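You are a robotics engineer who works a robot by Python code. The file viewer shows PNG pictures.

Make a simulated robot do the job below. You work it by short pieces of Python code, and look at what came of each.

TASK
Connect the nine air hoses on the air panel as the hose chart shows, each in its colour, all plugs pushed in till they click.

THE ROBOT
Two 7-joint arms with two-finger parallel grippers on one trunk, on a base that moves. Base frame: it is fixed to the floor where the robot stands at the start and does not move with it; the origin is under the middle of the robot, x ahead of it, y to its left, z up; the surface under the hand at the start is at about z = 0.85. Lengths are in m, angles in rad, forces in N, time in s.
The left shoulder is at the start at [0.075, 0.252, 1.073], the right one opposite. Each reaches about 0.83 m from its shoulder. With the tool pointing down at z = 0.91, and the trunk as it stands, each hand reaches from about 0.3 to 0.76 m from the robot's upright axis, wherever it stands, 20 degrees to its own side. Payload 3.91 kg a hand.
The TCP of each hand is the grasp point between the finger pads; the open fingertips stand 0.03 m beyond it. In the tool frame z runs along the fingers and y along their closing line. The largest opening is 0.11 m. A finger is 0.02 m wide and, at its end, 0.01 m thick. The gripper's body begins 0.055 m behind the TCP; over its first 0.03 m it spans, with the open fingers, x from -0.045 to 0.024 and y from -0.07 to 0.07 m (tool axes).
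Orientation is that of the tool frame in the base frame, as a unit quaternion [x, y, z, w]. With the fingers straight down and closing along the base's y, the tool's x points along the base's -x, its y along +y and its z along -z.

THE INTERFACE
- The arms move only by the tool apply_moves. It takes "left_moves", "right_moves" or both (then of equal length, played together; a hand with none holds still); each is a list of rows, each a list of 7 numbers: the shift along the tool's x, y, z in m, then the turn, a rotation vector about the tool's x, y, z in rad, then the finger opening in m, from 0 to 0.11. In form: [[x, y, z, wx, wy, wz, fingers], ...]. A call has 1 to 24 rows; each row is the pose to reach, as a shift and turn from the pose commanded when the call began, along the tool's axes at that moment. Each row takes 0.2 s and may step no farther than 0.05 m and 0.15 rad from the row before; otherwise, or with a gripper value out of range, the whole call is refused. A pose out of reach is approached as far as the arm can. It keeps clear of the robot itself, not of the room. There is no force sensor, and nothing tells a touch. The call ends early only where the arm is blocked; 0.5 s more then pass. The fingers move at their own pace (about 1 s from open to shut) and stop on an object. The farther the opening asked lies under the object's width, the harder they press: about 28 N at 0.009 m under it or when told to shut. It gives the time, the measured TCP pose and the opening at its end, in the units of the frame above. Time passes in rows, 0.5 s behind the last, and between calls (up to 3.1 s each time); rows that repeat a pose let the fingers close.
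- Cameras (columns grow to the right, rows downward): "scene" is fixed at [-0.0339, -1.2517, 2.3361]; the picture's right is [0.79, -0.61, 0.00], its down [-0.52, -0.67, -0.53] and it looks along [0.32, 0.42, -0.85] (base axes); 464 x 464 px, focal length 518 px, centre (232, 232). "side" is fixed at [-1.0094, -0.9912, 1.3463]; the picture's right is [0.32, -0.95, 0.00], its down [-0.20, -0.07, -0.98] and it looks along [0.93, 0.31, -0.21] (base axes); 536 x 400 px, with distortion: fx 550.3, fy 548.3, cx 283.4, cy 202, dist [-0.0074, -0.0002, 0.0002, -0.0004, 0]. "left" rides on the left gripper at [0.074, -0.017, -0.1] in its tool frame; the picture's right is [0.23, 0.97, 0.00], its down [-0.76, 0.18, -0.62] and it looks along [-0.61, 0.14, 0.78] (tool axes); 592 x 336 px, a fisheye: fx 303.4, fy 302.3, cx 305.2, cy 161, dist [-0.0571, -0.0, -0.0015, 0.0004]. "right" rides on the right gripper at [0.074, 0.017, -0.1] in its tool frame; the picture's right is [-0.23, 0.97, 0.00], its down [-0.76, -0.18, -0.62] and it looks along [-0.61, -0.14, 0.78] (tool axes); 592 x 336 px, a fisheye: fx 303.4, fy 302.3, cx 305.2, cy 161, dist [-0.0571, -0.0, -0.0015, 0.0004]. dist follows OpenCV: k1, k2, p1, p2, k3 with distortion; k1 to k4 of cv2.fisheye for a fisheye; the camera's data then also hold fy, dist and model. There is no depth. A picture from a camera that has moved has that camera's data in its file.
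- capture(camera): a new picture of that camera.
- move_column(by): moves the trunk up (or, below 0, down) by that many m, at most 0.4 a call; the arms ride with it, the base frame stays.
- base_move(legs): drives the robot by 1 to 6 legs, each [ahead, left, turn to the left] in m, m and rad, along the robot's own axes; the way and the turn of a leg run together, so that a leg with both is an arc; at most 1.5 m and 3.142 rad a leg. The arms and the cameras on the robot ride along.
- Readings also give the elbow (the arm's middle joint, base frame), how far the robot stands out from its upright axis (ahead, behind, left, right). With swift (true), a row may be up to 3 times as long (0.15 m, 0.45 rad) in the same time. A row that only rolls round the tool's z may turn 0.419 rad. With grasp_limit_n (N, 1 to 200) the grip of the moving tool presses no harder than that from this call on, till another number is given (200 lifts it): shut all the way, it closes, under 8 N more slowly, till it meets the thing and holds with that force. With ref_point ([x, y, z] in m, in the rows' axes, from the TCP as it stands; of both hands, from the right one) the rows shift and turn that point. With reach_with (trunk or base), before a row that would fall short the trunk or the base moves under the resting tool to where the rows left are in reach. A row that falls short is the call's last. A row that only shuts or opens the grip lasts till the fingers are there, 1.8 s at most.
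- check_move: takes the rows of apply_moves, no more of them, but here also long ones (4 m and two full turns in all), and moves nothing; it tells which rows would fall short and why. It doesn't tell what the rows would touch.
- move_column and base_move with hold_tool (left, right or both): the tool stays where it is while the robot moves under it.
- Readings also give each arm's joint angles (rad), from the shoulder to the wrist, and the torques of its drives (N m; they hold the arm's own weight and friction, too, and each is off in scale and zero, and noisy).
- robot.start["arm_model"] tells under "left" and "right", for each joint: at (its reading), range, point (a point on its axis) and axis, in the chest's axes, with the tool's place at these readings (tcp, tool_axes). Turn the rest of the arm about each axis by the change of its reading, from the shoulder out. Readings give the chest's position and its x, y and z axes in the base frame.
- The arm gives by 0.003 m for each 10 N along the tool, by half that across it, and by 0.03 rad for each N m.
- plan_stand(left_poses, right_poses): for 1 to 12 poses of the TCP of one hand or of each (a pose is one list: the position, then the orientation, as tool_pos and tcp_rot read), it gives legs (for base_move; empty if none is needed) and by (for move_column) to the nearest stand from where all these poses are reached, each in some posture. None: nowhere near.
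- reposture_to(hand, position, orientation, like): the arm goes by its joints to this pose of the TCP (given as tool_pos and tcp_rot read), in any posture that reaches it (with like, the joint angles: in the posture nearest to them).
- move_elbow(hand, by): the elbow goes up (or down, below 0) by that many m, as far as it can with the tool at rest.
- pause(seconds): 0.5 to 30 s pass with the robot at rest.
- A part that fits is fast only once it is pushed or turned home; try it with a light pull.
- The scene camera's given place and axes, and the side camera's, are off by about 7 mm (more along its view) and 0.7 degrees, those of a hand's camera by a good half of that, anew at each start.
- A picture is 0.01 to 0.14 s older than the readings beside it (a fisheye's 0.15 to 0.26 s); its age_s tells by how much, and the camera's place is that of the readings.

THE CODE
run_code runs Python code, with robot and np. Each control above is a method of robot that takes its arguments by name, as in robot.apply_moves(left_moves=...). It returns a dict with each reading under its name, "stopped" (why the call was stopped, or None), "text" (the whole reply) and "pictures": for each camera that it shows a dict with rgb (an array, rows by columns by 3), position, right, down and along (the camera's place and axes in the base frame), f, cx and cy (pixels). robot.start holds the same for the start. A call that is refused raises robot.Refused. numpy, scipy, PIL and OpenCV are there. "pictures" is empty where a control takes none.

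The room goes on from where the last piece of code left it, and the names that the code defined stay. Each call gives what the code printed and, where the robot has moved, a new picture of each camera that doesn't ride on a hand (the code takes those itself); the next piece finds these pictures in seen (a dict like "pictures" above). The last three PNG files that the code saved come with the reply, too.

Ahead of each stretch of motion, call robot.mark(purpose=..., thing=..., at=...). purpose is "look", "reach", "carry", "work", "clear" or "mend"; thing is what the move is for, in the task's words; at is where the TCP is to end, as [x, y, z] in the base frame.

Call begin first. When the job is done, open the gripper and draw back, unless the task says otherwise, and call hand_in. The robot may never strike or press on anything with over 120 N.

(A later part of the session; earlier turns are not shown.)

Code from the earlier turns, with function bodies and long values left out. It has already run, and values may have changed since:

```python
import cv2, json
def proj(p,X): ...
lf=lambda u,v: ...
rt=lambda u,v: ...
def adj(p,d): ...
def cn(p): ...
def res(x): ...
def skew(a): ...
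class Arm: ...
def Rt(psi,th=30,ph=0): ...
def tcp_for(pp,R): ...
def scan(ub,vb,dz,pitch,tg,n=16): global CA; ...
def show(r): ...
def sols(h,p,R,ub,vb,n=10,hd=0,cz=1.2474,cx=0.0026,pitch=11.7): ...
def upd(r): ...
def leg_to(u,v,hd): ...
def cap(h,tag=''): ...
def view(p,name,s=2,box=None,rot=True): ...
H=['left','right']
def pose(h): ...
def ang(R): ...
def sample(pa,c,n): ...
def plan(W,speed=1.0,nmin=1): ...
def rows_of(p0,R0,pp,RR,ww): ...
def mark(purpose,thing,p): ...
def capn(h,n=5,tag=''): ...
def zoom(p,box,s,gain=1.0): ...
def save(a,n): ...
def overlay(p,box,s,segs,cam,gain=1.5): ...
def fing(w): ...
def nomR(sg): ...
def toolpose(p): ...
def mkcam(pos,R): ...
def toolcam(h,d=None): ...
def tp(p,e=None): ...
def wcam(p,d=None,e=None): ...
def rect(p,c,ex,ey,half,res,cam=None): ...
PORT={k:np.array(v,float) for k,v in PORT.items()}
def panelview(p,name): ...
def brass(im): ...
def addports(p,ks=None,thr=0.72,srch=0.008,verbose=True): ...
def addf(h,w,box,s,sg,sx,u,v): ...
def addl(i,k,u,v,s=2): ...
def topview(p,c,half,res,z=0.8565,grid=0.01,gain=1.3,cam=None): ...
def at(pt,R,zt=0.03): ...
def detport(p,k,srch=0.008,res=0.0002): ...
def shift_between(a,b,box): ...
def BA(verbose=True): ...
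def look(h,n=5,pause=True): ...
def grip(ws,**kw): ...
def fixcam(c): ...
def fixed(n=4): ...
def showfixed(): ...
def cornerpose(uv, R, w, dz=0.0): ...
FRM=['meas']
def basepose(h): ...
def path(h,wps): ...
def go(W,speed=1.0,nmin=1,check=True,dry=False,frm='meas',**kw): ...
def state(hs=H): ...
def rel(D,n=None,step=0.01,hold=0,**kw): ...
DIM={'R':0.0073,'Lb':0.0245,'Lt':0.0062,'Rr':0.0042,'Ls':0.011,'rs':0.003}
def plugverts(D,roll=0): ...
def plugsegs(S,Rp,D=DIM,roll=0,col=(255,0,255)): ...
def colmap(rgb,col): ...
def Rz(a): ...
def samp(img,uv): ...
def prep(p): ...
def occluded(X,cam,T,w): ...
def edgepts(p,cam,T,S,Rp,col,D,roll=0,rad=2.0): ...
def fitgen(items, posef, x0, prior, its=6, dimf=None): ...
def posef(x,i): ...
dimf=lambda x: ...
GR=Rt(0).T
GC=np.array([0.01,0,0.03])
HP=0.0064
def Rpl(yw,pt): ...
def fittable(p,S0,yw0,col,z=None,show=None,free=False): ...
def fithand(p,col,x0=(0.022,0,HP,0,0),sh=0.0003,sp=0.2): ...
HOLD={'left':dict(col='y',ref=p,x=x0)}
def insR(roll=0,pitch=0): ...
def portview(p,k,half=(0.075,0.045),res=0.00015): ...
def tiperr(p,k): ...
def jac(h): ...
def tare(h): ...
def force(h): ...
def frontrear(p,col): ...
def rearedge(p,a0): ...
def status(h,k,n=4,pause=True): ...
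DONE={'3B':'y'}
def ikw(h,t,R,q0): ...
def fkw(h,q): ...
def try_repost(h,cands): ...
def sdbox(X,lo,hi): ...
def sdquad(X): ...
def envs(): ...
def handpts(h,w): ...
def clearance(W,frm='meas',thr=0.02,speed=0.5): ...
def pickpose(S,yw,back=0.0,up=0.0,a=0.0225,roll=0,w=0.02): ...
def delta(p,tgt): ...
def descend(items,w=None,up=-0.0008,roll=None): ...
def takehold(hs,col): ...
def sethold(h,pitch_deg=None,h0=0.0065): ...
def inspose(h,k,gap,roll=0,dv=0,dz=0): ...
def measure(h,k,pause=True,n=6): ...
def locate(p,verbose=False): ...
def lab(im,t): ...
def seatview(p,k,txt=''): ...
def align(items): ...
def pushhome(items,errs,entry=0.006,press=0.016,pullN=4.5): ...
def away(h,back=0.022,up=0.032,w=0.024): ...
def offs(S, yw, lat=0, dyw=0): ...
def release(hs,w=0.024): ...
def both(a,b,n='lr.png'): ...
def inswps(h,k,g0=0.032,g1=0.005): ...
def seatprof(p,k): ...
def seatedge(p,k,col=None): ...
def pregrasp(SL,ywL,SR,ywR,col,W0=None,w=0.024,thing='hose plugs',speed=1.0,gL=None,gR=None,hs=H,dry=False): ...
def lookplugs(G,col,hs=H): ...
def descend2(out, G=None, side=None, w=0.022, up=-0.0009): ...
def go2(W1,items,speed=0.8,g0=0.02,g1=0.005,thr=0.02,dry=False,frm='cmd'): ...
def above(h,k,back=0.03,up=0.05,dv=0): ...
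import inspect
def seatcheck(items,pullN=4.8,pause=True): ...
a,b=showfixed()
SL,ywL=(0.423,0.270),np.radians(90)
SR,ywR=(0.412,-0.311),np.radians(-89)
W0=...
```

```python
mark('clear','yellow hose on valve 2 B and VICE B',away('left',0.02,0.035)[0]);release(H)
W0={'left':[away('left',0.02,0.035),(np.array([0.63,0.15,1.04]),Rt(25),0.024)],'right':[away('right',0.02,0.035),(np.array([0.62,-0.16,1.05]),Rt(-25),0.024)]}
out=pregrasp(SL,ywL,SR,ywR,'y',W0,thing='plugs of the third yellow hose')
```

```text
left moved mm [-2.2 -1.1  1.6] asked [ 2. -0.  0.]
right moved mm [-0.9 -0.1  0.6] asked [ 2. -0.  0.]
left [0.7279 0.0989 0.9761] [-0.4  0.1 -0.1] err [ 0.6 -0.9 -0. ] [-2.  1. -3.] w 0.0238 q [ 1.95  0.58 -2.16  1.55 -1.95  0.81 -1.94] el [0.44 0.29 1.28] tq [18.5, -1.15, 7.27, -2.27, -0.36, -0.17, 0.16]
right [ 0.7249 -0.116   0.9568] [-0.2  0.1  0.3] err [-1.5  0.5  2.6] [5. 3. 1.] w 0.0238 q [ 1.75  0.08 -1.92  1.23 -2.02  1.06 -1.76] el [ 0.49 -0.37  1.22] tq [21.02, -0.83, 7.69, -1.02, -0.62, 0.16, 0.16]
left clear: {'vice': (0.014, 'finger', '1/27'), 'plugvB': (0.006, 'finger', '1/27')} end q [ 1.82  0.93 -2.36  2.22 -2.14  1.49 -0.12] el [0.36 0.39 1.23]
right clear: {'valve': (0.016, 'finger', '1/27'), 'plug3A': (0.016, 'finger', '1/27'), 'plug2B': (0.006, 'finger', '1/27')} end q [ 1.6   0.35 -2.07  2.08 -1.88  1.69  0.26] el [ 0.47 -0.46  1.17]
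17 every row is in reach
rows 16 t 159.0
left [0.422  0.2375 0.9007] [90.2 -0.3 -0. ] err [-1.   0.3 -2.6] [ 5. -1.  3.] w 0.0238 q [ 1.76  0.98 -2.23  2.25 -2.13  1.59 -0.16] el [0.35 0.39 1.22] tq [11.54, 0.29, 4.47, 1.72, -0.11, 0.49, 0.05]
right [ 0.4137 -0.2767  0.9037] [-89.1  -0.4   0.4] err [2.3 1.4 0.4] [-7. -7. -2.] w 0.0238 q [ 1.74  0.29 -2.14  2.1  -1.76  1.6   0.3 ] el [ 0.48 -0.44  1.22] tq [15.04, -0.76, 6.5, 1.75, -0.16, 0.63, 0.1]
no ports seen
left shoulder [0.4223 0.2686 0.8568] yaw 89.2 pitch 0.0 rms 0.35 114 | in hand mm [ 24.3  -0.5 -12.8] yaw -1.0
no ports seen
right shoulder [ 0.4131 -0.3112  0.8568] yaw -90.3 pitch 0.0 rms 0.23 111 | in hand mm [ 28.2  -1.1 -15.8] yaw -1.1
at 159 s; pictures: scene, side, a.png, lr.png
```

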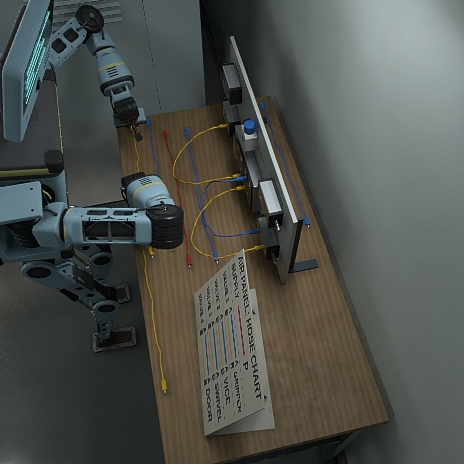

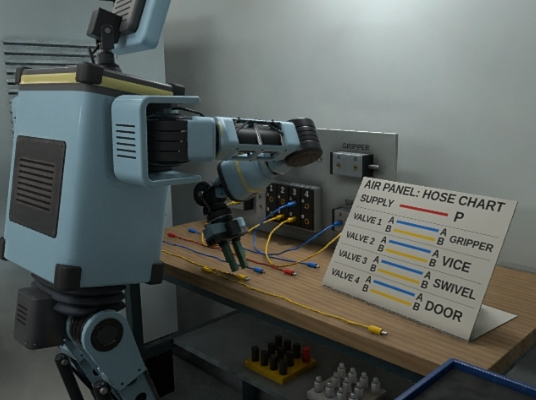

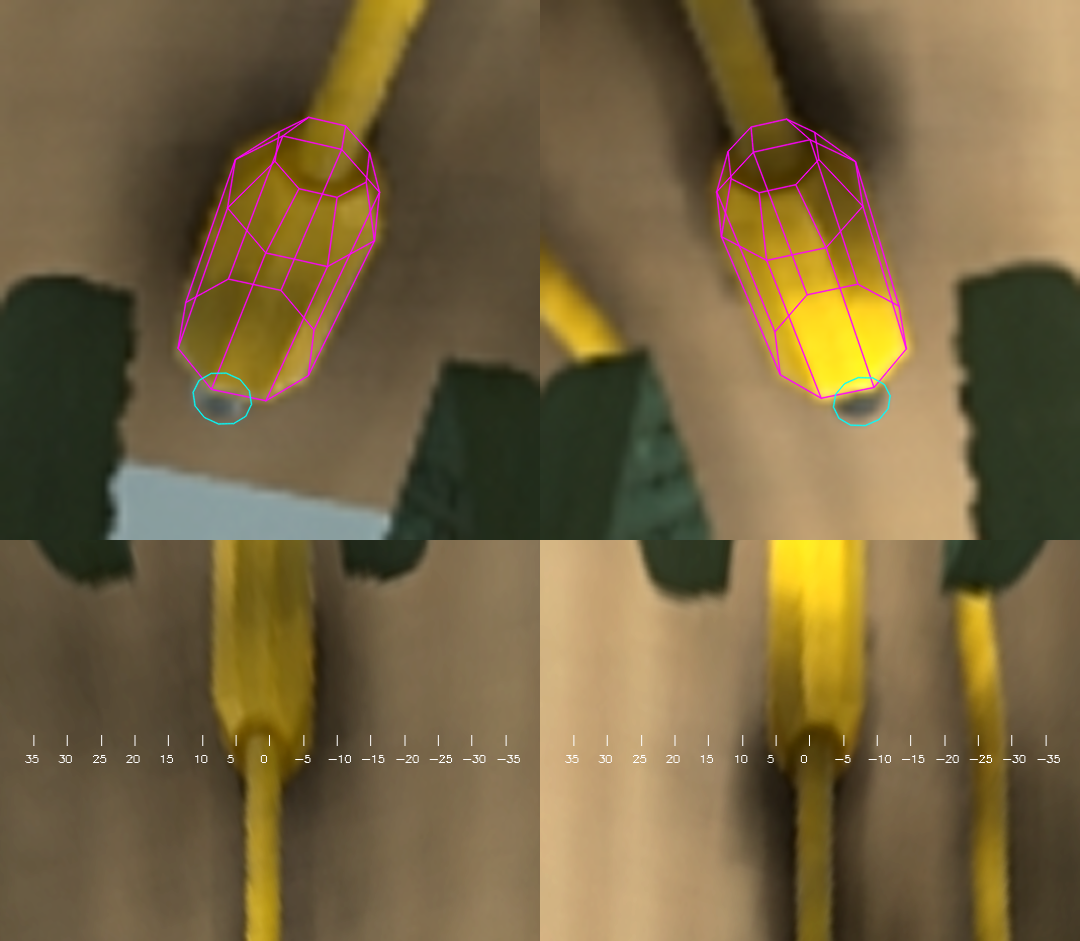

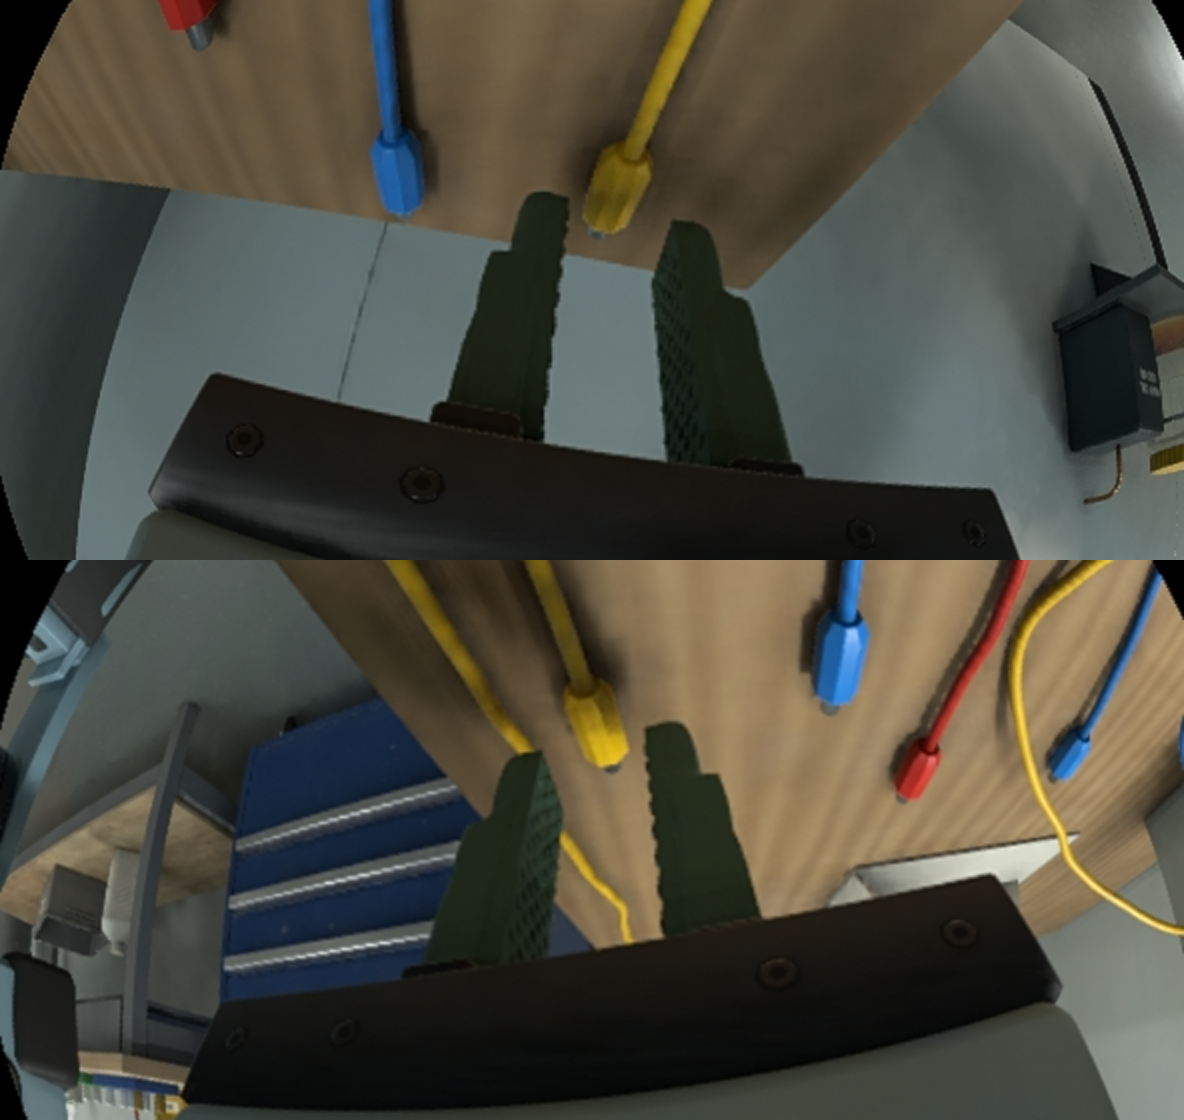

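```python
descend2(out,G={'right':offs(out['right'][1],out['right'][2],0.001)},w={'left':0.022,'right':0.021})
ps=takehold(H,'y');save(np.vstack([zoom(p,(150,0,450,200),3) for p in ps]),'lr.png')
```

```text
rows 3 t 160.6
left [0.4221 0.2384 0.8807] [89.4  0.4  0.2] err [ 0.2 -1.3  0.3] [-7.  3.  4.] w 0.0219 q [ 1.67  0.99 -2.18  2.22 -2.19  1.58 -0.19] el [0.34 0.4  1.21] tq [11.3, 0.24, 4.91, 1.01, -0.11, 0.4, 0.22]
right [ 0.4129 -0.2835  0.881 ] [-90.1   0.1   0. ] err [-1.4 -1.2  0.6] [ 2. -0.  4.] w 0.0218 q [ 1.7   0.3  -2.17  2.07 -1.81  1.57  0.29] el [ 0.47 -0.45  1.2 ] tq [13.93, -1.09, 5.74, 1.89, -0.21, -0.04, 0.21]
left pushes with N [ 0.3  0.1 -1.4]
right pushes with N [-0.7  0.8 -6.3]
grip {'left': 0.0118, 'right': 0.012} None
left pushes with N [-0.2 -0.4 -0.4]
left in hand: shoulder mm [22.63  0.41  7.28] yaw,pitch [1.4 2.6] +- [0.48 0.27 0.25] [0.7 0.6] tip [34.62  0.7   7.84] rms 0.27 49
   corner z 0.8496 front,rear 24.36 -7.29 len 31.65 pitch deg 1.9
right pushes with N [ 0.5 -0.5 -7.6]
right in hand: shoulder mm [20.61 -0.22  6.98] yaw,pitch [-0.2  1.7] +- [0.46 0.14 0.26] [0.4 0.6] tip [32.61 -0.27  7.33] rms 0.27 74
   corner z 0.8497 front,rear 22.0 -10.57 len 32.57 pitch deg 2.9
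at 162 s; pictures: scene, side, a.png, lr.png
```

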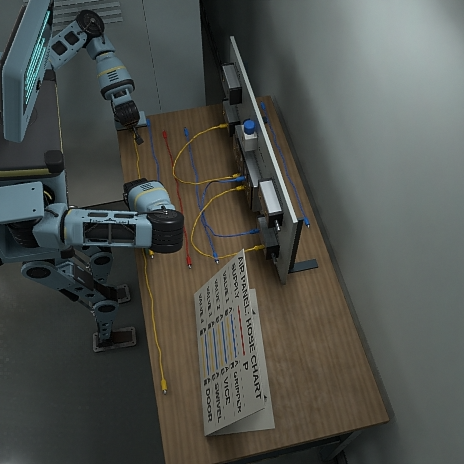

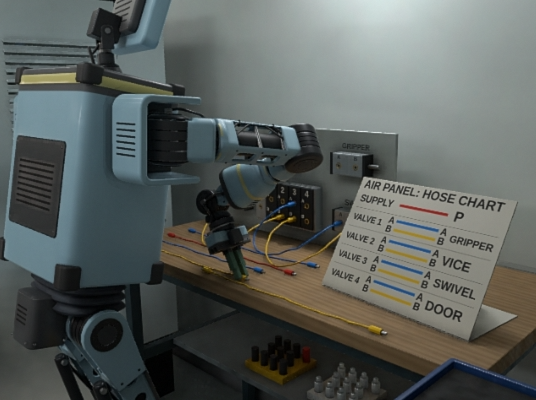

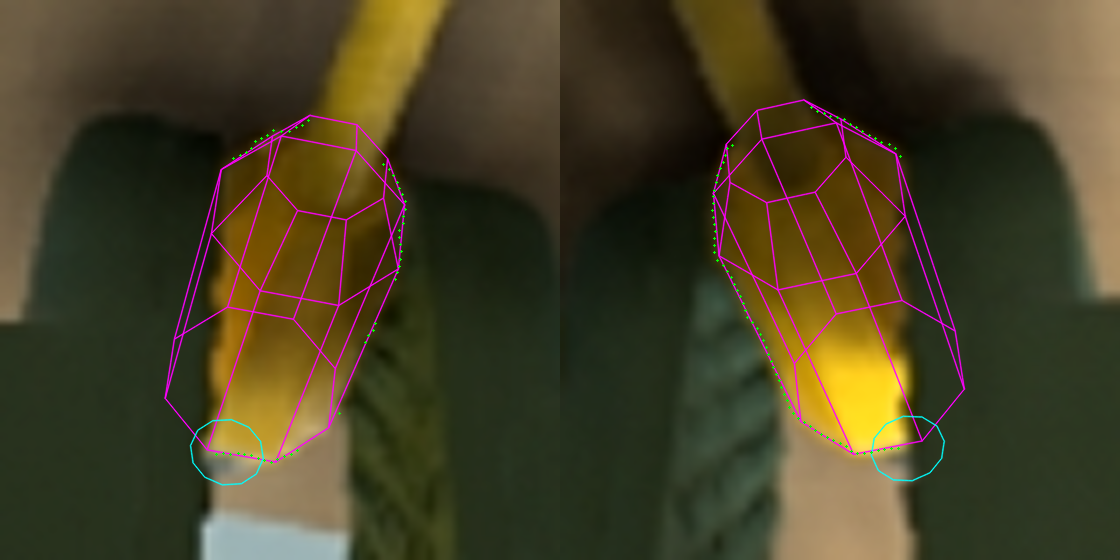

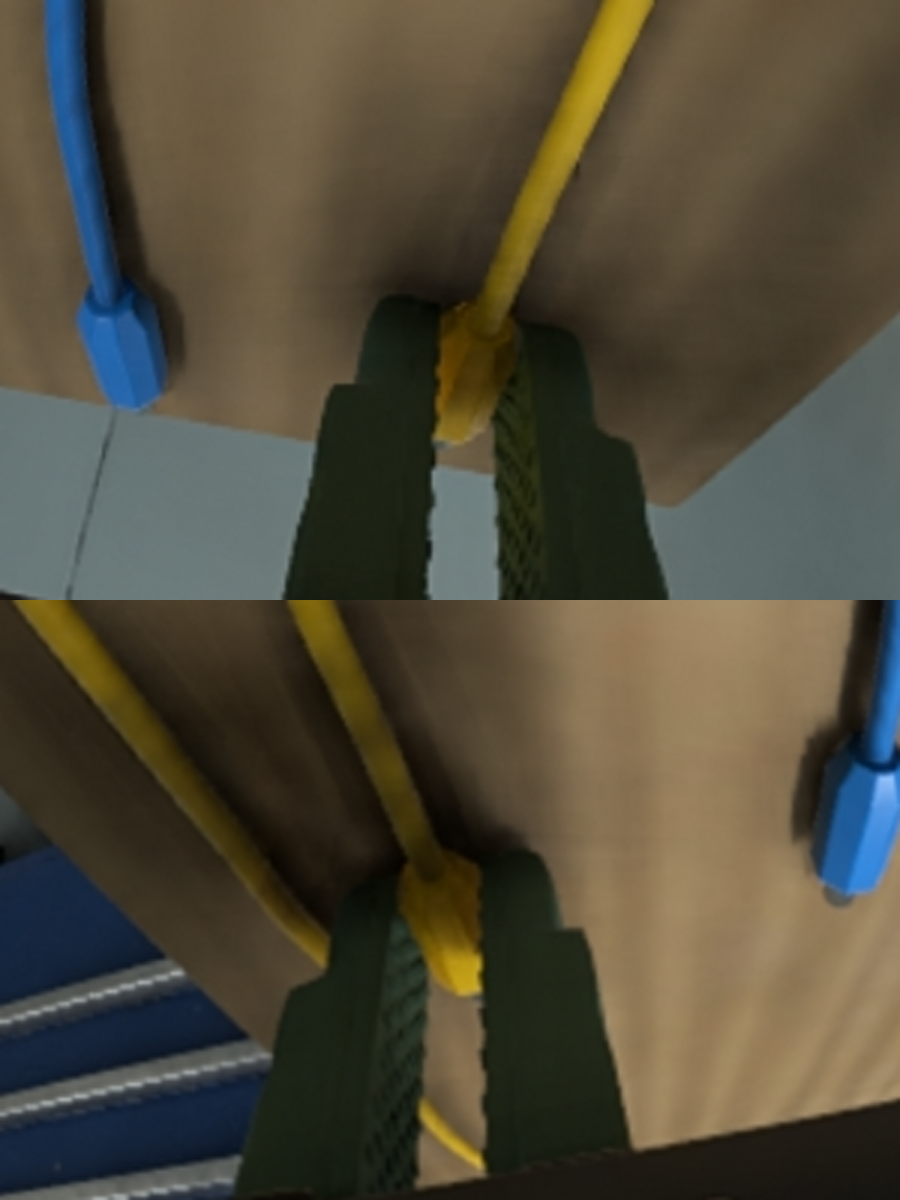

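```python
def flatview(p,a,h=HP,pt=0,gain=1.8):
    cam=toolcam(p['cam']);S=GC+GR@np.array([a,0,h]);Rp=GR@Rpl(0,pt);c=proj(cam,GC+GR@[0.008,0,HP])[0].round().astype(int);box=(c[0]-35,c[1]-40,c[0]+35,c[1]+35)
    V=plugverts(DIM,0)@Rp.T+S;im=zoom(p,box,8,gain)
    for j,colr in zip(range(3),[(255,0,255),(0,255,255),(255,0,0)]):
        for q in (proj(cam,V[j])-box[:2]+0.5)*8-0.5: cv2.circle(im,tuple(q.round().astype(int).tolist()),2,colr,-1)
    return im
save(np.hstack([flatview(HOLD[h]['ref'],HOLD[h]['af0']) for h in H]),'a.png')
```

```text
at 162 s; pictures: a.png
```

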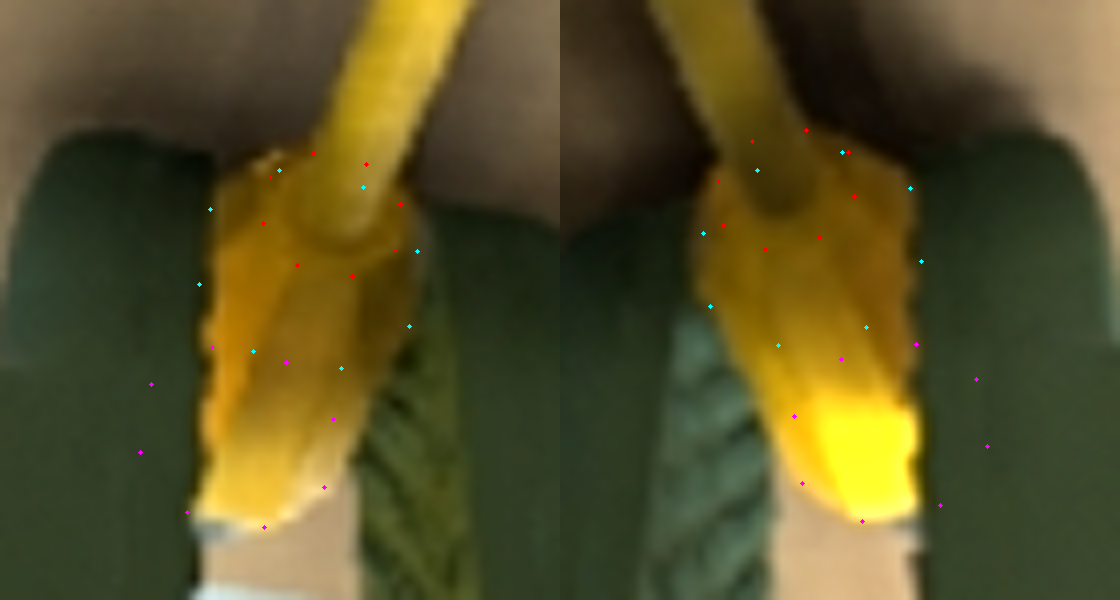

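```python
sethold('left',0.8,0.0065);sethold('right',0.9,0.0063)
items={'left':'1B','right':'gB'}
P_=lambda u,v,z,psi,th=30,roll=0,w=0:(np.array([u,v,z]),Rt(psi,th,roll),w)
W1={'left':[P_(0.424,0.222,0.92,88),P_(0.50,0.09,1.03,55),P_(0.62,-0.03,1.05,12),above('left','1B',0.015,0.045)],
    'right':[P_(0.415,-0.275,0.92,-88),P_(0.48,-0.29,1.08,-55),P_(0.59,-0.37,1.16,-12),above('right','gB',0.035,0.01)]}
def reardist(W,frm='cmd'):
    FRM[0]=frm;pas,S,n=plan(W,0.8);o=[]
    for i in range(n):
        r={h:S[h][0][i]+S[h][1][i]@(GC+GR@np.array([HOLD[h]['a']-0.03,0,HP])) for h in S};o.append(np.linalg.norm(r['left']-r['right']))
    return np.round(o,3)
print(reardist({h:W1[h]+inswps(h,items[h]) for h in H}))
go2(W1,items,dry=True)
```

```text
left a 23.4 tip h 7.0 pitch 0.8
right a 21.4 tip h 6.86 pitch 0.9
[0.507 0.494 0.479 0.461 0.439 0.417 0.396 0.379 0.368 0.362 0.359 0.359 0.359 0.359 0.359 0.366 0.374 0.385 0.389 0.389]
left clear: {'valve': (0.004, 'finger', '33/33')} end q [ 1.75  0.22 -1.92  1.32 -2.03  1.03 -1.83] el [0.47 0.18 1.23]
right clear: {'grip': (0.002, 'finger', '33/33')} end q [ 2.13  0.79 -1.9   1.58 -1.69  1.15 -2.3 ] el [ 0.39 -0.59  1.32]
17 every row is in reach
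at 162 s; pictures: scene, side
```

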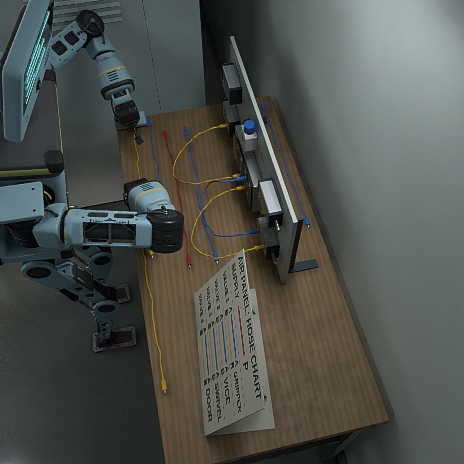

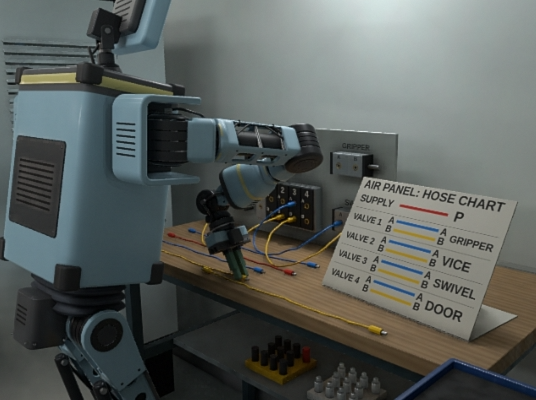

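```python
errs=go2(W1,items,g1=0.007)
```

```text
left clear: {'valve': (0.004, 'finger', '33/33')} end q [ 1.75  0.22 -1.92  1.32 -2.03  1.03 -1.83] el [0.47 0.18 1.23]
right clear: {'grip': (0.002, 'finger', '33/33')} end q [ 2.13  0.79 -1.9   1.58 -1.69  1.15 -2.3 ] el [ 0.39 -0.59  1.32]
17 every row is in reach
rows 20 t 166.2
left [ 0.7119 -0.0636  0.9577] [-0.1  0.7 -0.3] err [ 2.4 -0.5  1.8] [-6. -1.  3.] w 0.0118 q [ 1.75  0.25 -1.92  1.42 -2.06  1.06 -1.76] el [0.48 0.19 1.23] tq [20.38, 0.13, 7.54, -0.88, -0.49, -0.06, 0.18]
right [ 0.708  -0.405   1.1424] [-0.1  0.8  0.3] err [-2.  -1.8 -2.8] [ 4. -2.  4.] w 0.0119 q [ 2.14  0.85 -1.9   1.69 -1.72  1.16 -2.25] el [ 0.38 -0.6   1.32] tq [18.37, -2.5, 9.1, -1.37, -0.65, -0.06, 0.16]
106 left 4A:0.9,-0.1(0.98) vA:1.4,0.5(0.89)
pose corr [ 0.  -0.6 -0.1 -0.5  0.  -0.3]
   w 0.0118 front/rear change mm 0.33 1.31
left 1B tip rel. port mm [-4.57 -0.74  1.89] axis yaw,pitch [ 0.3 -0.1]
107 right gA:-0.4,0.0(0.93)
pose corr [-0.1  0.3  0.   0.   0.   0.1]
   w 0.0119 front/rear change mm 0.87 2.0
right gB tip rel. port mm [-8.39 -1.28 -2.3 ] axis yaw,pitch [0.1 0.2]
at 167 s; pictures: scene, side, a.png, lr.png
```

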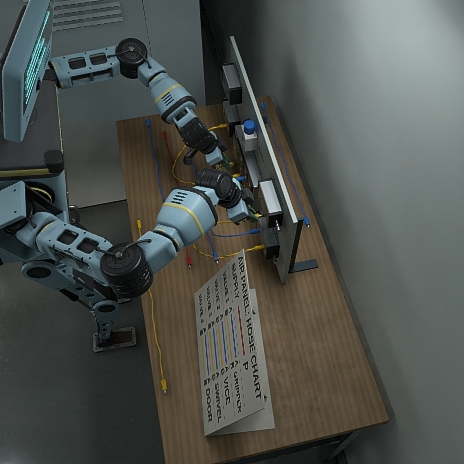

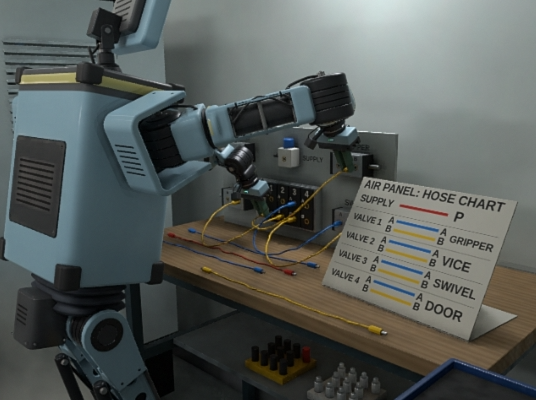

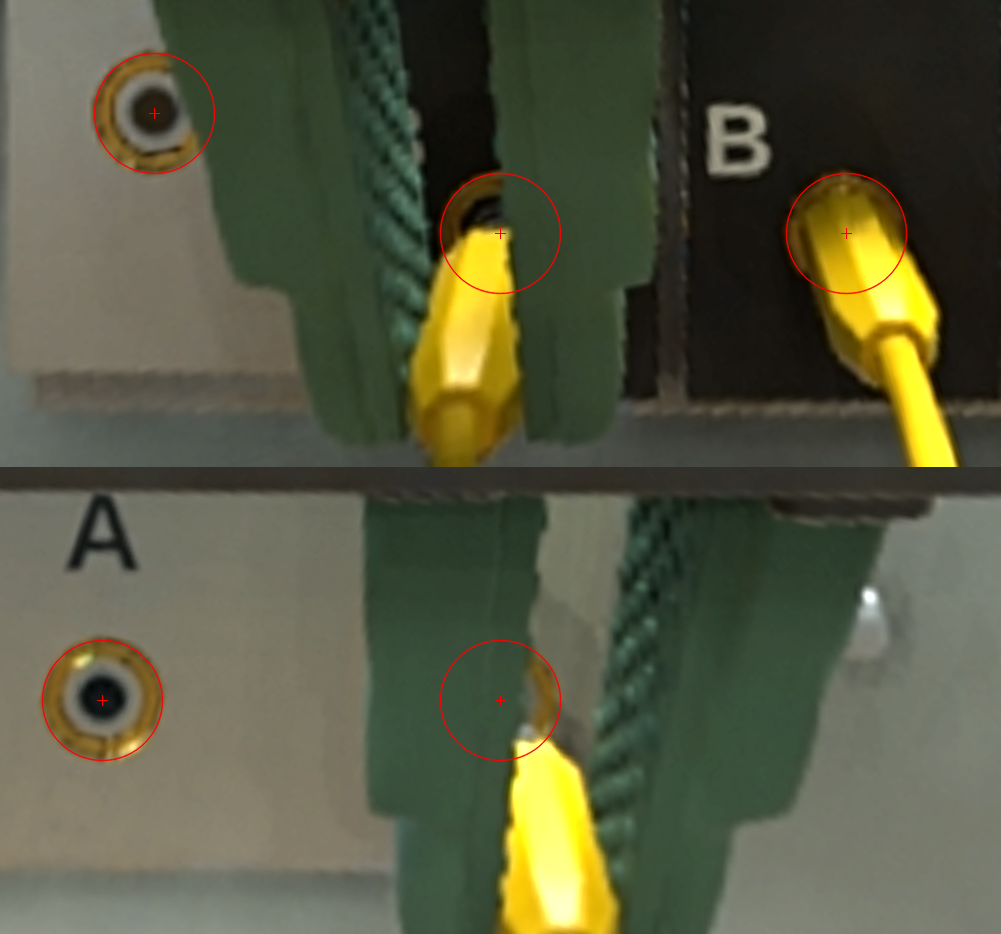

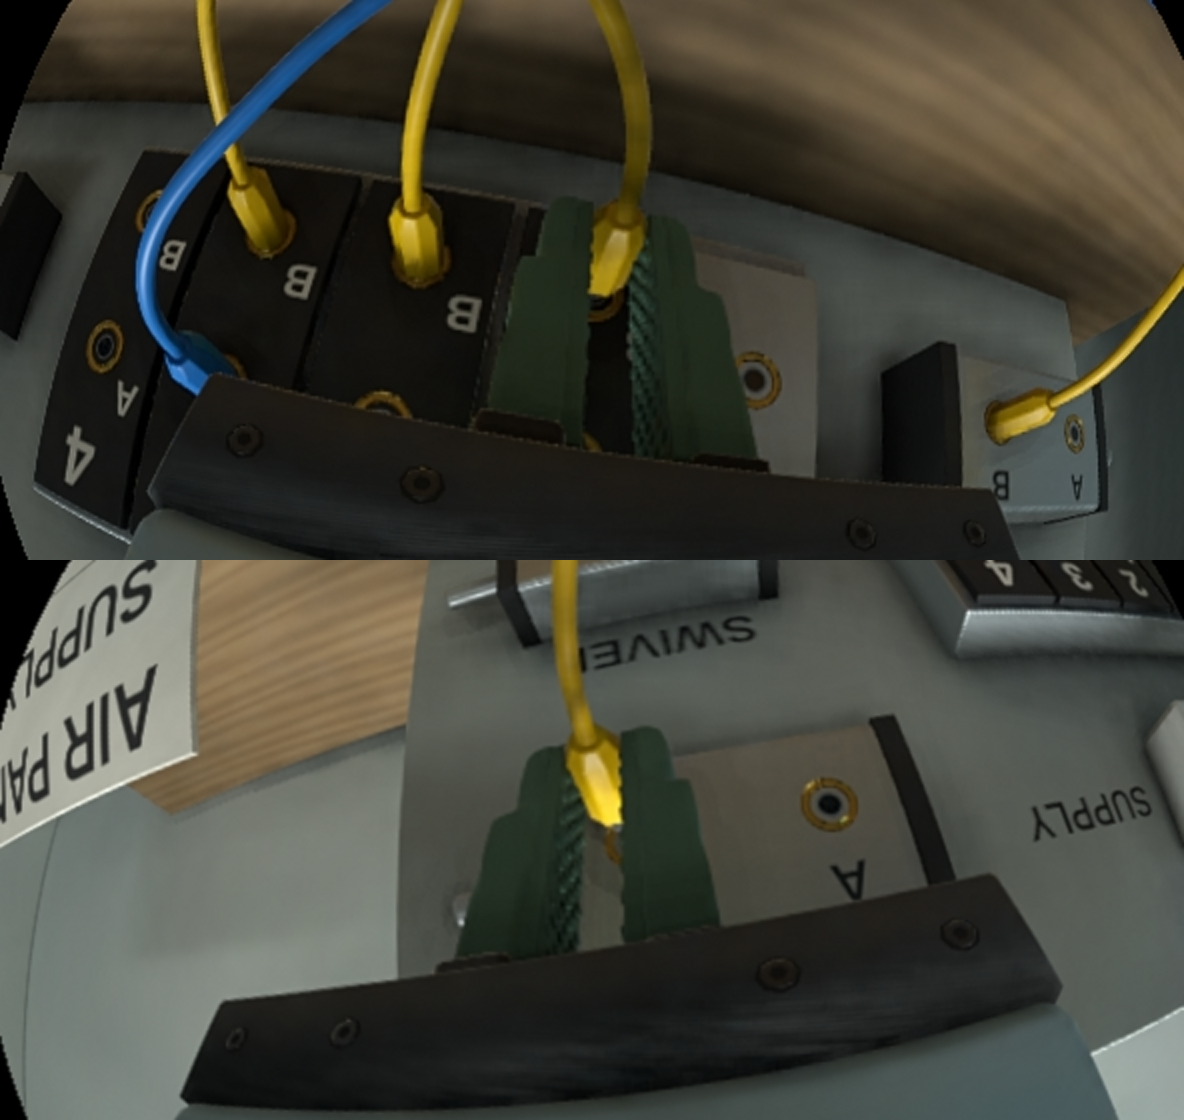

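```python
HOLD['left']['ar']=HOLD['left']['ar0']+0.0013;HOLD['right']['ar']=HOLD['right']['ar0']+0.002
ok=pushhome(items,errs);print(ok,DONE)
```

```text
left moved mm [ 2.1 -0.  -1.7] asked [ 2.6  0.6 -1.5]
right moved mm [7.1 1.6 3.9] asked [6.4 1.  1.8]
left [ 0.7139 -0.0636  0.9562] [ 0.1  0.9 -0.3] err [ 1.8 -1.1  1.8] [-5.  2.  6.] w 0.0118 q [ 1.75  0.25 -1.92  1.41 -2.06  1.06 -1.77] el [0.48 0.19 1.23] tq [19.28, -0.55, 7.69, -1.55, -0.41, -0.19, 0.07]
right [ 0.7149 -0.4036  1.1462] [-0.2  0.7  0.2] err [-1.6 -1.4 -0.8] [ 3. -3.  1.] w 0.0119 q [ 2.14  0.84 -1.9   1.66 -1.71  1.16 -2.26] el [ 0.38 -0.6   1.32] tq [17.73, -3.14, 9.28, -1.66, -0.52, -0.03, 0.1]
108 left 4A:0.3,-0.6(0.97) vA:0.8,0.2(0.88)
pose corr [ 0.1 -0.2  0.2 -0.7 -0.  -0.1]
   w 0.0118 front/rear change mm 0.31 1.37
left 1B tip rel. port mm [-2.71  0.09  0.55] axis yaw,pitch [ 0.3 -0.1]
109 right gA:-0.2,-0.3(0.95)
pose corr [ 0.1  0.2  0.3  0.1 -0.   0. ]
   w 0.0119 front/rear change mm 0.95 1.96
right gB tip rel. port mm [-2.03  0.12  0.15] axis yaw,pitch [0.1 0.2]
left moved mm [5.9 0.3 0.6] asked [ 8.7 -0.1 -0.4]
right moved mm [ 6.4  0.4 -1.2] asked [ 8.  -0.1 -0.1]
left [ 0.7197 -0.0634  0.9567] [-0.2  1.2 -0.5] err [-1.2 -0.8  2.8] [-9.  7.  0.] w 0.0117 q [ 1.74  0.24 -1.91  1.36 -2.04  1.04 -1.81] el [0.47 0.18 1.22] tq [21.14, 0.94, 7.67, -3.35, -1.14, -0.07, 0.12]
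right [ 0.7212 -0.4035  1.145 ] [-0.   1.   0.3] err [-3.3 -1.2 -1.9] [5. 2. 4.] w 0.0119 q [ 2.13  0.82 -1.89  1.62 -1.7   1.15 -2.29] el [ 0.39 -0.59  1.32] tq [19.74, -2.08, 9.65, -3.68, -1.5, -0.35, 0.17]
left pushes with N [4.  1.2 0.2]
left depth about 3.2
right pushes with N [ 4.7 -1.8  1.3]
right depth about 4.4
left moved mm [ 8.6 -0.8  0.6] asked [16.  -0.1  0. ]
right moved mm [8.9 0.2 0.3] asked [16.  -0.1  0. ]
left [ 0.7283 -0.0642  0.9573] [-0.2  1.7 -0.2] err [-8.5 -1.5  3.4] [-3. 17.  1.] w 0.0117 q [ 1.74  0.22 -1.9   1.29 -2.01  1.03 -1.87] el [0.47 0.18 1.22] tq [25.82, 1.59, 9.09, -6.6, -3.22, -1.28, 0.13]
right [ 0.7301 -0.4033  1.1453] [-0.1  2.3  0.1] err [-10.3  -0.8  -1.6] [ 1. 24.  2.] w 0.0119 q [ 2.11  0.78 -1.88  1.54 -1.67  1.16 -2.34] el [ 0.4  -0.59  1.32] tq [22.33, -2.61, 10.88, -5.38, -2.91, -2.57, 0.16]
left pushes with N [16.6 -0.9  0.6]
left 1B tip rel. port mm [12.32 -0.14 -0.12] axis yaw,pitch [-0.1 -0.8]
   slip in fingers mm -0.13
right pushes with N [18.2 -0.   1.1]
right gB tip rel. port mm [12.4   0.41 -0.57] axis yaw,pitch [ 0.2 -1.4]
   slip in fingers mm -0.08
left moved mm [ 0.5 -0.4 -1.4] asked [-11.1   0.1  -0. ]
right moved mm [-2.3  0.  -0.6] asked [-12.    0.1  -0. ]
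left [ 0.7288 -0.0646  0.9559] [-0.3  0.7 -0.1] err [ 3.1 -2.   2. ] [-3. -2. -0.] w 0.0117 q [ 1.74  0.23 -1.91  1.34 -2.05  1.04 -1.82] el [0.47 0.18 1.23] tq [19.71, -0.3, 6.66, -1.54, -0.25, 0.31, 0.06]
right [ 0.7278 -0.4032  1.1447] [0.2 1.  0.1] err [-0.7 -0.9 -2.2] [3. 2. 8.] w 0.0119 q [ 2.12  0.8  -1.88  1.59 -1.7   1.15 -2.31] el [ 0.39 -0.59  1.32] tq [18.07, -1.82, 8.64, -2.56, -0.85, 0.21, 0.14]
left pushes with N [-1.8  1.6  0.1]
right pushes with N [ 1.  -1.7 -0.5]
left moved mm [-0.1  0.  -0.2] asked [-1.3  0.  -0. ]
right moved mm [-0.2  0.  -0.2] asked [-2.  0. -0.]
left [ 0.7287 -0.0646  0.9557] [-0.3  0.5 -0.1] err [ 4.3 -2.   1.8] [-2. -5. -1.] w 0.0117 q [ 1.74  0.23 -1.91  1.34 -2.05  1.04 -1.82] el [0.47 0.18 1.23] tq [19.61, 0.36, 6.25, -0.35, 0.0, 0.43, 0.17]
right [ 0.7276 -0.4032  1.1445] [0.  0.7 0.1] err [ 1.1 -0.9 -2.4] [ 2. -3.  5.] w 0.0119 q [ 2.12  0.81 -1.88  1.59 -1.7   1.15 -2.3 ] el [ 0.39 -0.59  1.32] tq [18.09, -0.79, 7.71, -1.01, -0.24, 0.75, 0.21]
left pushes with N [-4.   1.7  0.1]
left 1B tip rel. port mm [12.44  0.01 -0.18] axis yaw,pitch [-0.   0.3]
   slip in fingers mm 0.16
right pushes with N [-4.5 -2.1 -0.3]
right gB tip rel. port mm [11.97  0.26 -0.11] axis yaw,pitch [0.3 0.2]
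   slip in fingers mm -0.01
>> left 1B depth 12.09 12.1 edge 6.35 6.16 forces 16.6 -4.0
>> right gB depth 11.29 11.77 edge 6.28 6.27 forces 18.2 -4.5
True {'3B': 'y', 'sB': 'y', '3A': 'b', 'sA': 'b', 'vB': 'y', '2B': 'y', '1B': 'y', 'gB': 'y'}
at 172 s; pictures: scene, side, b.png
```

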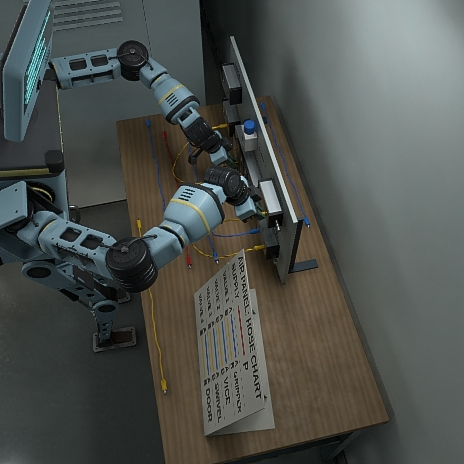

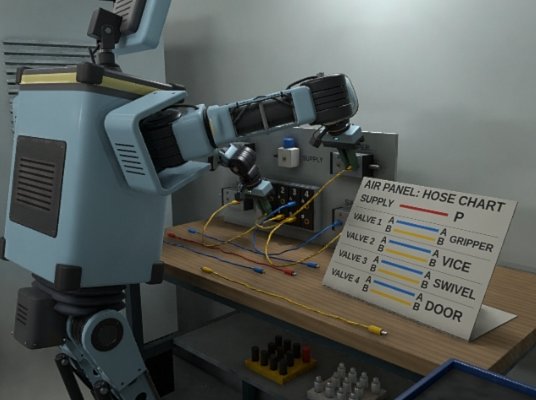

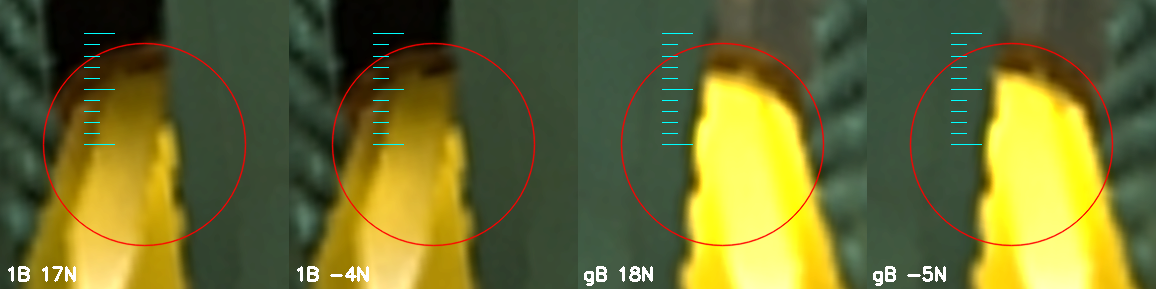

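```python
a,b=fixed();save(np.hstack([topview(a,c,(0.06,0.06),0.0003,z=0.8565,grid=0.02,cam=a) for c in [(0.39,-0.18),(0.39,-0.74)]]),'b.png')
SL,ywL=(0.387,-0.167),np.radians(90);SR,ywR=(0.385,-0.751),np.radians(-90)
W0={'left':[away('left',0.02,0.035),(np.array([0.62,-0.06,1.06]),Rt(20),0.024),(np.array([0.48,-0.13,1.04]),Rt(65),0.024)],'right':[away('right',0.02,0.035),(np.array([0.58,-0.45,1.2]),Rt(-20),0.024),(np.array([0.43,-0.62,1.09]),Rt(-65),0.024)]}
pregrasp(SL,ywL,SR,ywR,'y',W0,dry=True)
print(robot.start['arm_model']['left'])
```

```text
left clear: {'valve': (0.01, 'finger', '1/37'), 'plug1B': (-0.002, 'finger', '1/37')} end q [ 1.5  -0.34 -1.96  1.43 -1.66  1.75  0.27] el [ 0.44 -0.    1.15]
right clear: {'grip': (0.009, 'finger', '1/37'), 'pluggB': (-0.002, 'finger', '1/37')} end q [ 2.13  1.7  -2.55  2.   -2.4   1.3  -0.95] el [ 0.14 -0.71  1.21]
19 left hand would fall short: row 16, 17 (row 16: the arm would meet the robot's body; short by 0.025 m and 0.087 rad; another posture of the arm reaches the last pose; with reach_with the robot looks for a place from which the rows are in reach)
{'at': [2.80631, -0.06493, -1.23342, 1.21056, -0.96848, 2.00992, -1.6057], 'range': [[-1.15192, 2.96706], [-0.40143, 2.56563], [-2.56563, 2.56563], [0.03491, 2.51327], [-2.86234, 2.86234], [-2.00713, 2.00713], [-3.00197, 3.00197]], 'point': [[0.02, 0.182, 0.0], [0.02, 0.252, 0.0], [0.0528, 0.2455, 0.0941], [0.1193, 0.2021, 0.3151], [0.1128, 0.1214, 0.3784], [0.0719, -0.0675, 0.4578], [0.1008, -0.0675, 0.4109]], 'axis': [[0.0, -1.0, 0.0], [-0.9443, 0.0, 0.329], [-0.3283, 0.065, -0.9423], [0.884, -0.3304, -0.3308], [0.1957, 0.9041, -0.3799], [0.8507, 0.0362, 0.5245], [-0.5249, 0.001, 0.8512]], 'slides': [False, False, False, False, False, False, False], 'tcp': [0.1716, -0.0677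, 0.296], 'tool_axes': [[-0.8512, -0.0013, -0.5249], [-0.0006, 1.0, -0.0016], [0.5249, -0.001, -0.8512]]}
at 172 s; pictures: scene, side, b.png
```

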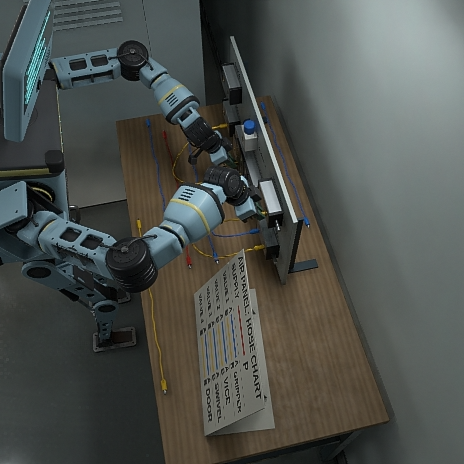

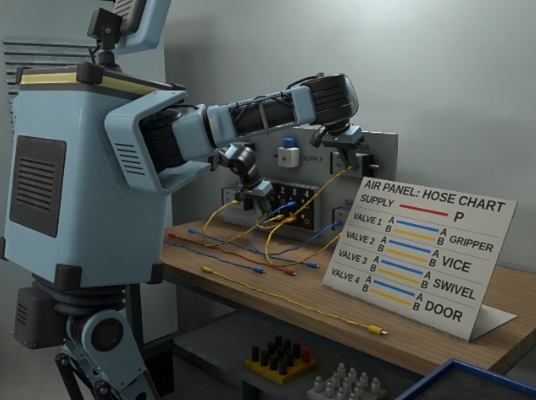

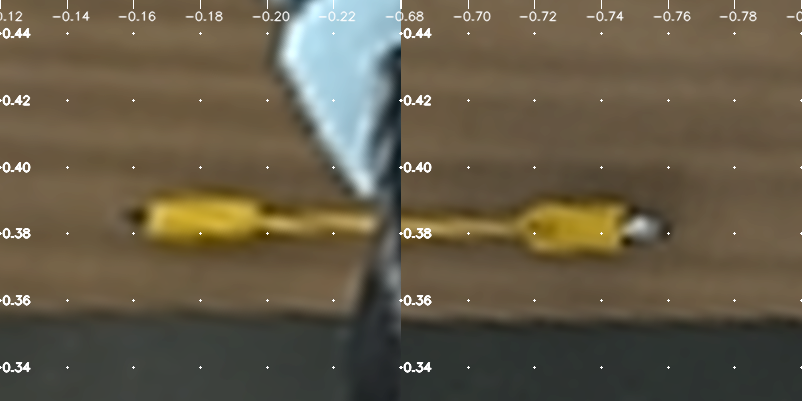

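```python
def shiftW(W,d): return {h:[(np.array(p)+d,R,w) for p,R,w in W[h]] for h in W}
def pickW(G,w=0.024):
    W={}
    for h in G:
        a=pickpose(*G[h],0.004,0.022);W[h]=[(a[0]+[0,0,0.055]-0.015*(a[1]@GR)[:,0],a[1],w),(*a,w),(*pickpose(*G[h]),w)]
    return W
SL,ywL=(0.387,-0.166),np.radians(89);SR,ywR=(0.384,-0.749),np.radians(-90)
for dv in (0.0,0.05,0.08,0.12):
    d=np.array([0,dv,0]);Wp=pickW({'left':(SL,ywL),'right':(SR,ywR)})
    Wm={'left':[(np.array([0.48,-0.13,1.04]),Rt(65),0.024)]+Wp['left'],'right':[(np.array([0.43,-0.62,1.09]),Rt(-65),0.024)]+Wp['right']}
    W={h:W0[h][:2]+shiftW(Wm,d)[h] for h in H};print(dv,end=' pick: ');go(W,dry=True)
    for it in ({'left':'dB','right':'4B'},{'left':'vA','right':'2A'},{'left':'P','right':'S'},{'left':'1A','right':'gA'}):
        W={h:[away(h,0.06,0.05)]+shiftW({h:[above(h,it[h],0.03,0.04),(*inspose(h,it[h],-0.025),0)]},d)[h] for h in H};print('   ',it,end=' ');go(W,dry=True)
```

```text
0.0 pick: 19 left hand would fall short: row 16, 17 (row 16: the arm would meet the robot's body; short by 0.024 m and 0.087 rad; another posture of the arm reaches the last pose; with reach_with the robot looks for a place from which the rows are in reach)
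    {'left': 'dB', 'right': '4B'} 16 every row is in reach
    {'left': 'vA', 'right': '2A'} 18 every row is in reach
    {'left': 'P', 'right': 'S'} 17 every row is in reach
    {'left': '1A', 'right': 'gA'} 6 every row is in reach
0.05 pick: 18 every row is in reach
    {'left': 'dB', 'right': '4B'} 17 every row is in reach
    {'left': 'vA', 'right': '2A'} 20 every row is in reach
    {'left': 'P', 'right': 'S'} 19 every row is in reach
    {'left': '1A', 'right': 'gA'} 10 every row is in reach
0.08 pick: 18 right hand would fall short: row 11, 12 (row 11: joint 4 at its end (1 is at the shoulder); short by 0.014 m and 0.052 rad; another posture of the arm reaches the last pose; with reach_with the robot looks for a place from which the rows are in reach)
    {'left': 'dB', 'right': '4B'} 18 every row is in reach
    {'left': 'vA', 'right': '2A'} 21 every row is in reach
    {'left': 'P', 'right': 'S'} 20 every row is in reach
    {'left': '1A', 'right': 'gA'} 12 every row is in reach
0.12 pick: 18 right hand would fall short: row 10, 11, 12, 13, 14, 15 (row 10: joint 4 at its end (1 is at the shoulder); short by 0.005 m and 0.017 rad; another posture of the arm reaches the last pose; with reach_with the robot looks for a place from which the rows are in reach)
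    {'left': 'dB', 'right': '4B'} 20 every row is in reach
    {'left': 'vA', 'right': '2A'} 23 right hand would fall short: row 23 (row 23: the arm would meet the robot's body; short by 0.021 m and 0.0 rad; the last pose is in reach with the trunk moved by -0.1 m; with reach_with the robot looks for a place from which the rows are in reach)
    {'left': 'P', 'right': 'S'} 22 right hand would fall short: row 22 (row 22: the arm would meet the robot's body; short by 0.021 m and 0.0 rad; no clear posture reaches the last pose from here; it does with the base 0.0 m ahead and 0.1 to the left; it does with the tool turned by [0.419, -0.192, 0.244] rad about the base axes; with reach_with the robot looks for a place from which the rows are in reach)
    {'left': '1A', 'right': 'gA'} 13 every row is in reach
at 172 s; pictures: scene, side
```

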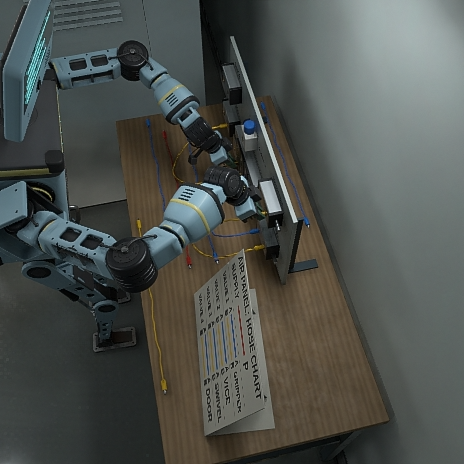

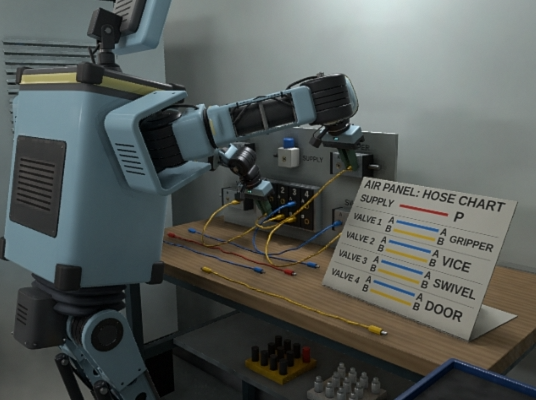

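```python
aL=pickpose(SL,ywL,0.004,0.022);aR=pickpose(SR,ywR,0.004,0.022);w=0.024
def mk(d=np.zeros(3)):
    return {'left':[away('left',0.02,0.035),(np.array([0.62,-0.06,1.05]),Rt(20),w),(np.array([0.49,-0.13,1.02]),Rt(60),w),(aL[0]+[0.025,0.012,0.035]+d,Rt(82),w),(aL[0]+d,aL[1],w)],
       'right':[away('right',0.02,0.035),(np.array([0.60,-0.44,1.2]),Rt(-15),w),(np.array([0.45,-0.61,1.11]),Rt(-55),w),(aR[0]+[0.005,0.015,0.055],Rt(-87),w),(*aR,w)]}
for d in ([0,0,0],[0,-0.01,0],[-0.01,0,0],[0,0,0.01],[0,0,0.02],[-0.01,-0.01,0.0]):
    W=mk(np.array(d,float));W['left'].append((pickpose(SL,ywL)[0]+d,aL[1],w));W['right'].append((*pickpose(SR,ywR),w));print(d,end=' ');go(W,dry=True)
clearance(mk(),thr=0.05)
```

```text
[0, 0, 0] 19 every row is in reach
[0, -0.01, 0] 19 left hand would fall short: row 17, 18, 19 (row 17: the arm would meet the robot's body; short by 0.019 m and 0.052 rad; another posture of the arm reaches the last pose; with reach_with the robot looks for a place from which the rows are in reach)
[-0.01, 0, 0] 19 every row is in reach
[0, 0, 0.01] 19 every row is in reach
[0, 0, 0.02] 19 every row is in reach
[-0.01, -0.01, 0.0] 19 left hand would fall short: row 17, 18, 19 (row 17: the arm would meet the robot's body; short by 0.009 m and 0.017 rad; no clear posture reaches the last pose from here; it does with the base -0.071 m ahead and -0.071 to the left; it does with the tool turned by [-0.244, -0.07, -0.087] rad about the base axes; with reach_with the robot looks for a place from which the rows are in reach)
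left clear: {'valve': (0.01, 'finger', '1/37'), 'supply': (0.047, 'body', '1/37'), 'plug2B': (0.028, 'finger', '2/37'), 'plug1B': (-0.003, 'finger', '1/37')} end q [ 1.49 -0.33 -1.89  1.46 -1.68  1.83  0.26] el [ 0.44 -0.    1.15]
right clear: {'grip': (0.009, 'finger', '1/37'), 'pluggB': (-0.002, 'finger', '1/37')} end q [ 2.17  1.77 -2.5   2.05 -2.39  1.39 -1.02] el [ 0.12 -0.7   1.2 ]
at 172 s; pictures: scene, side
```

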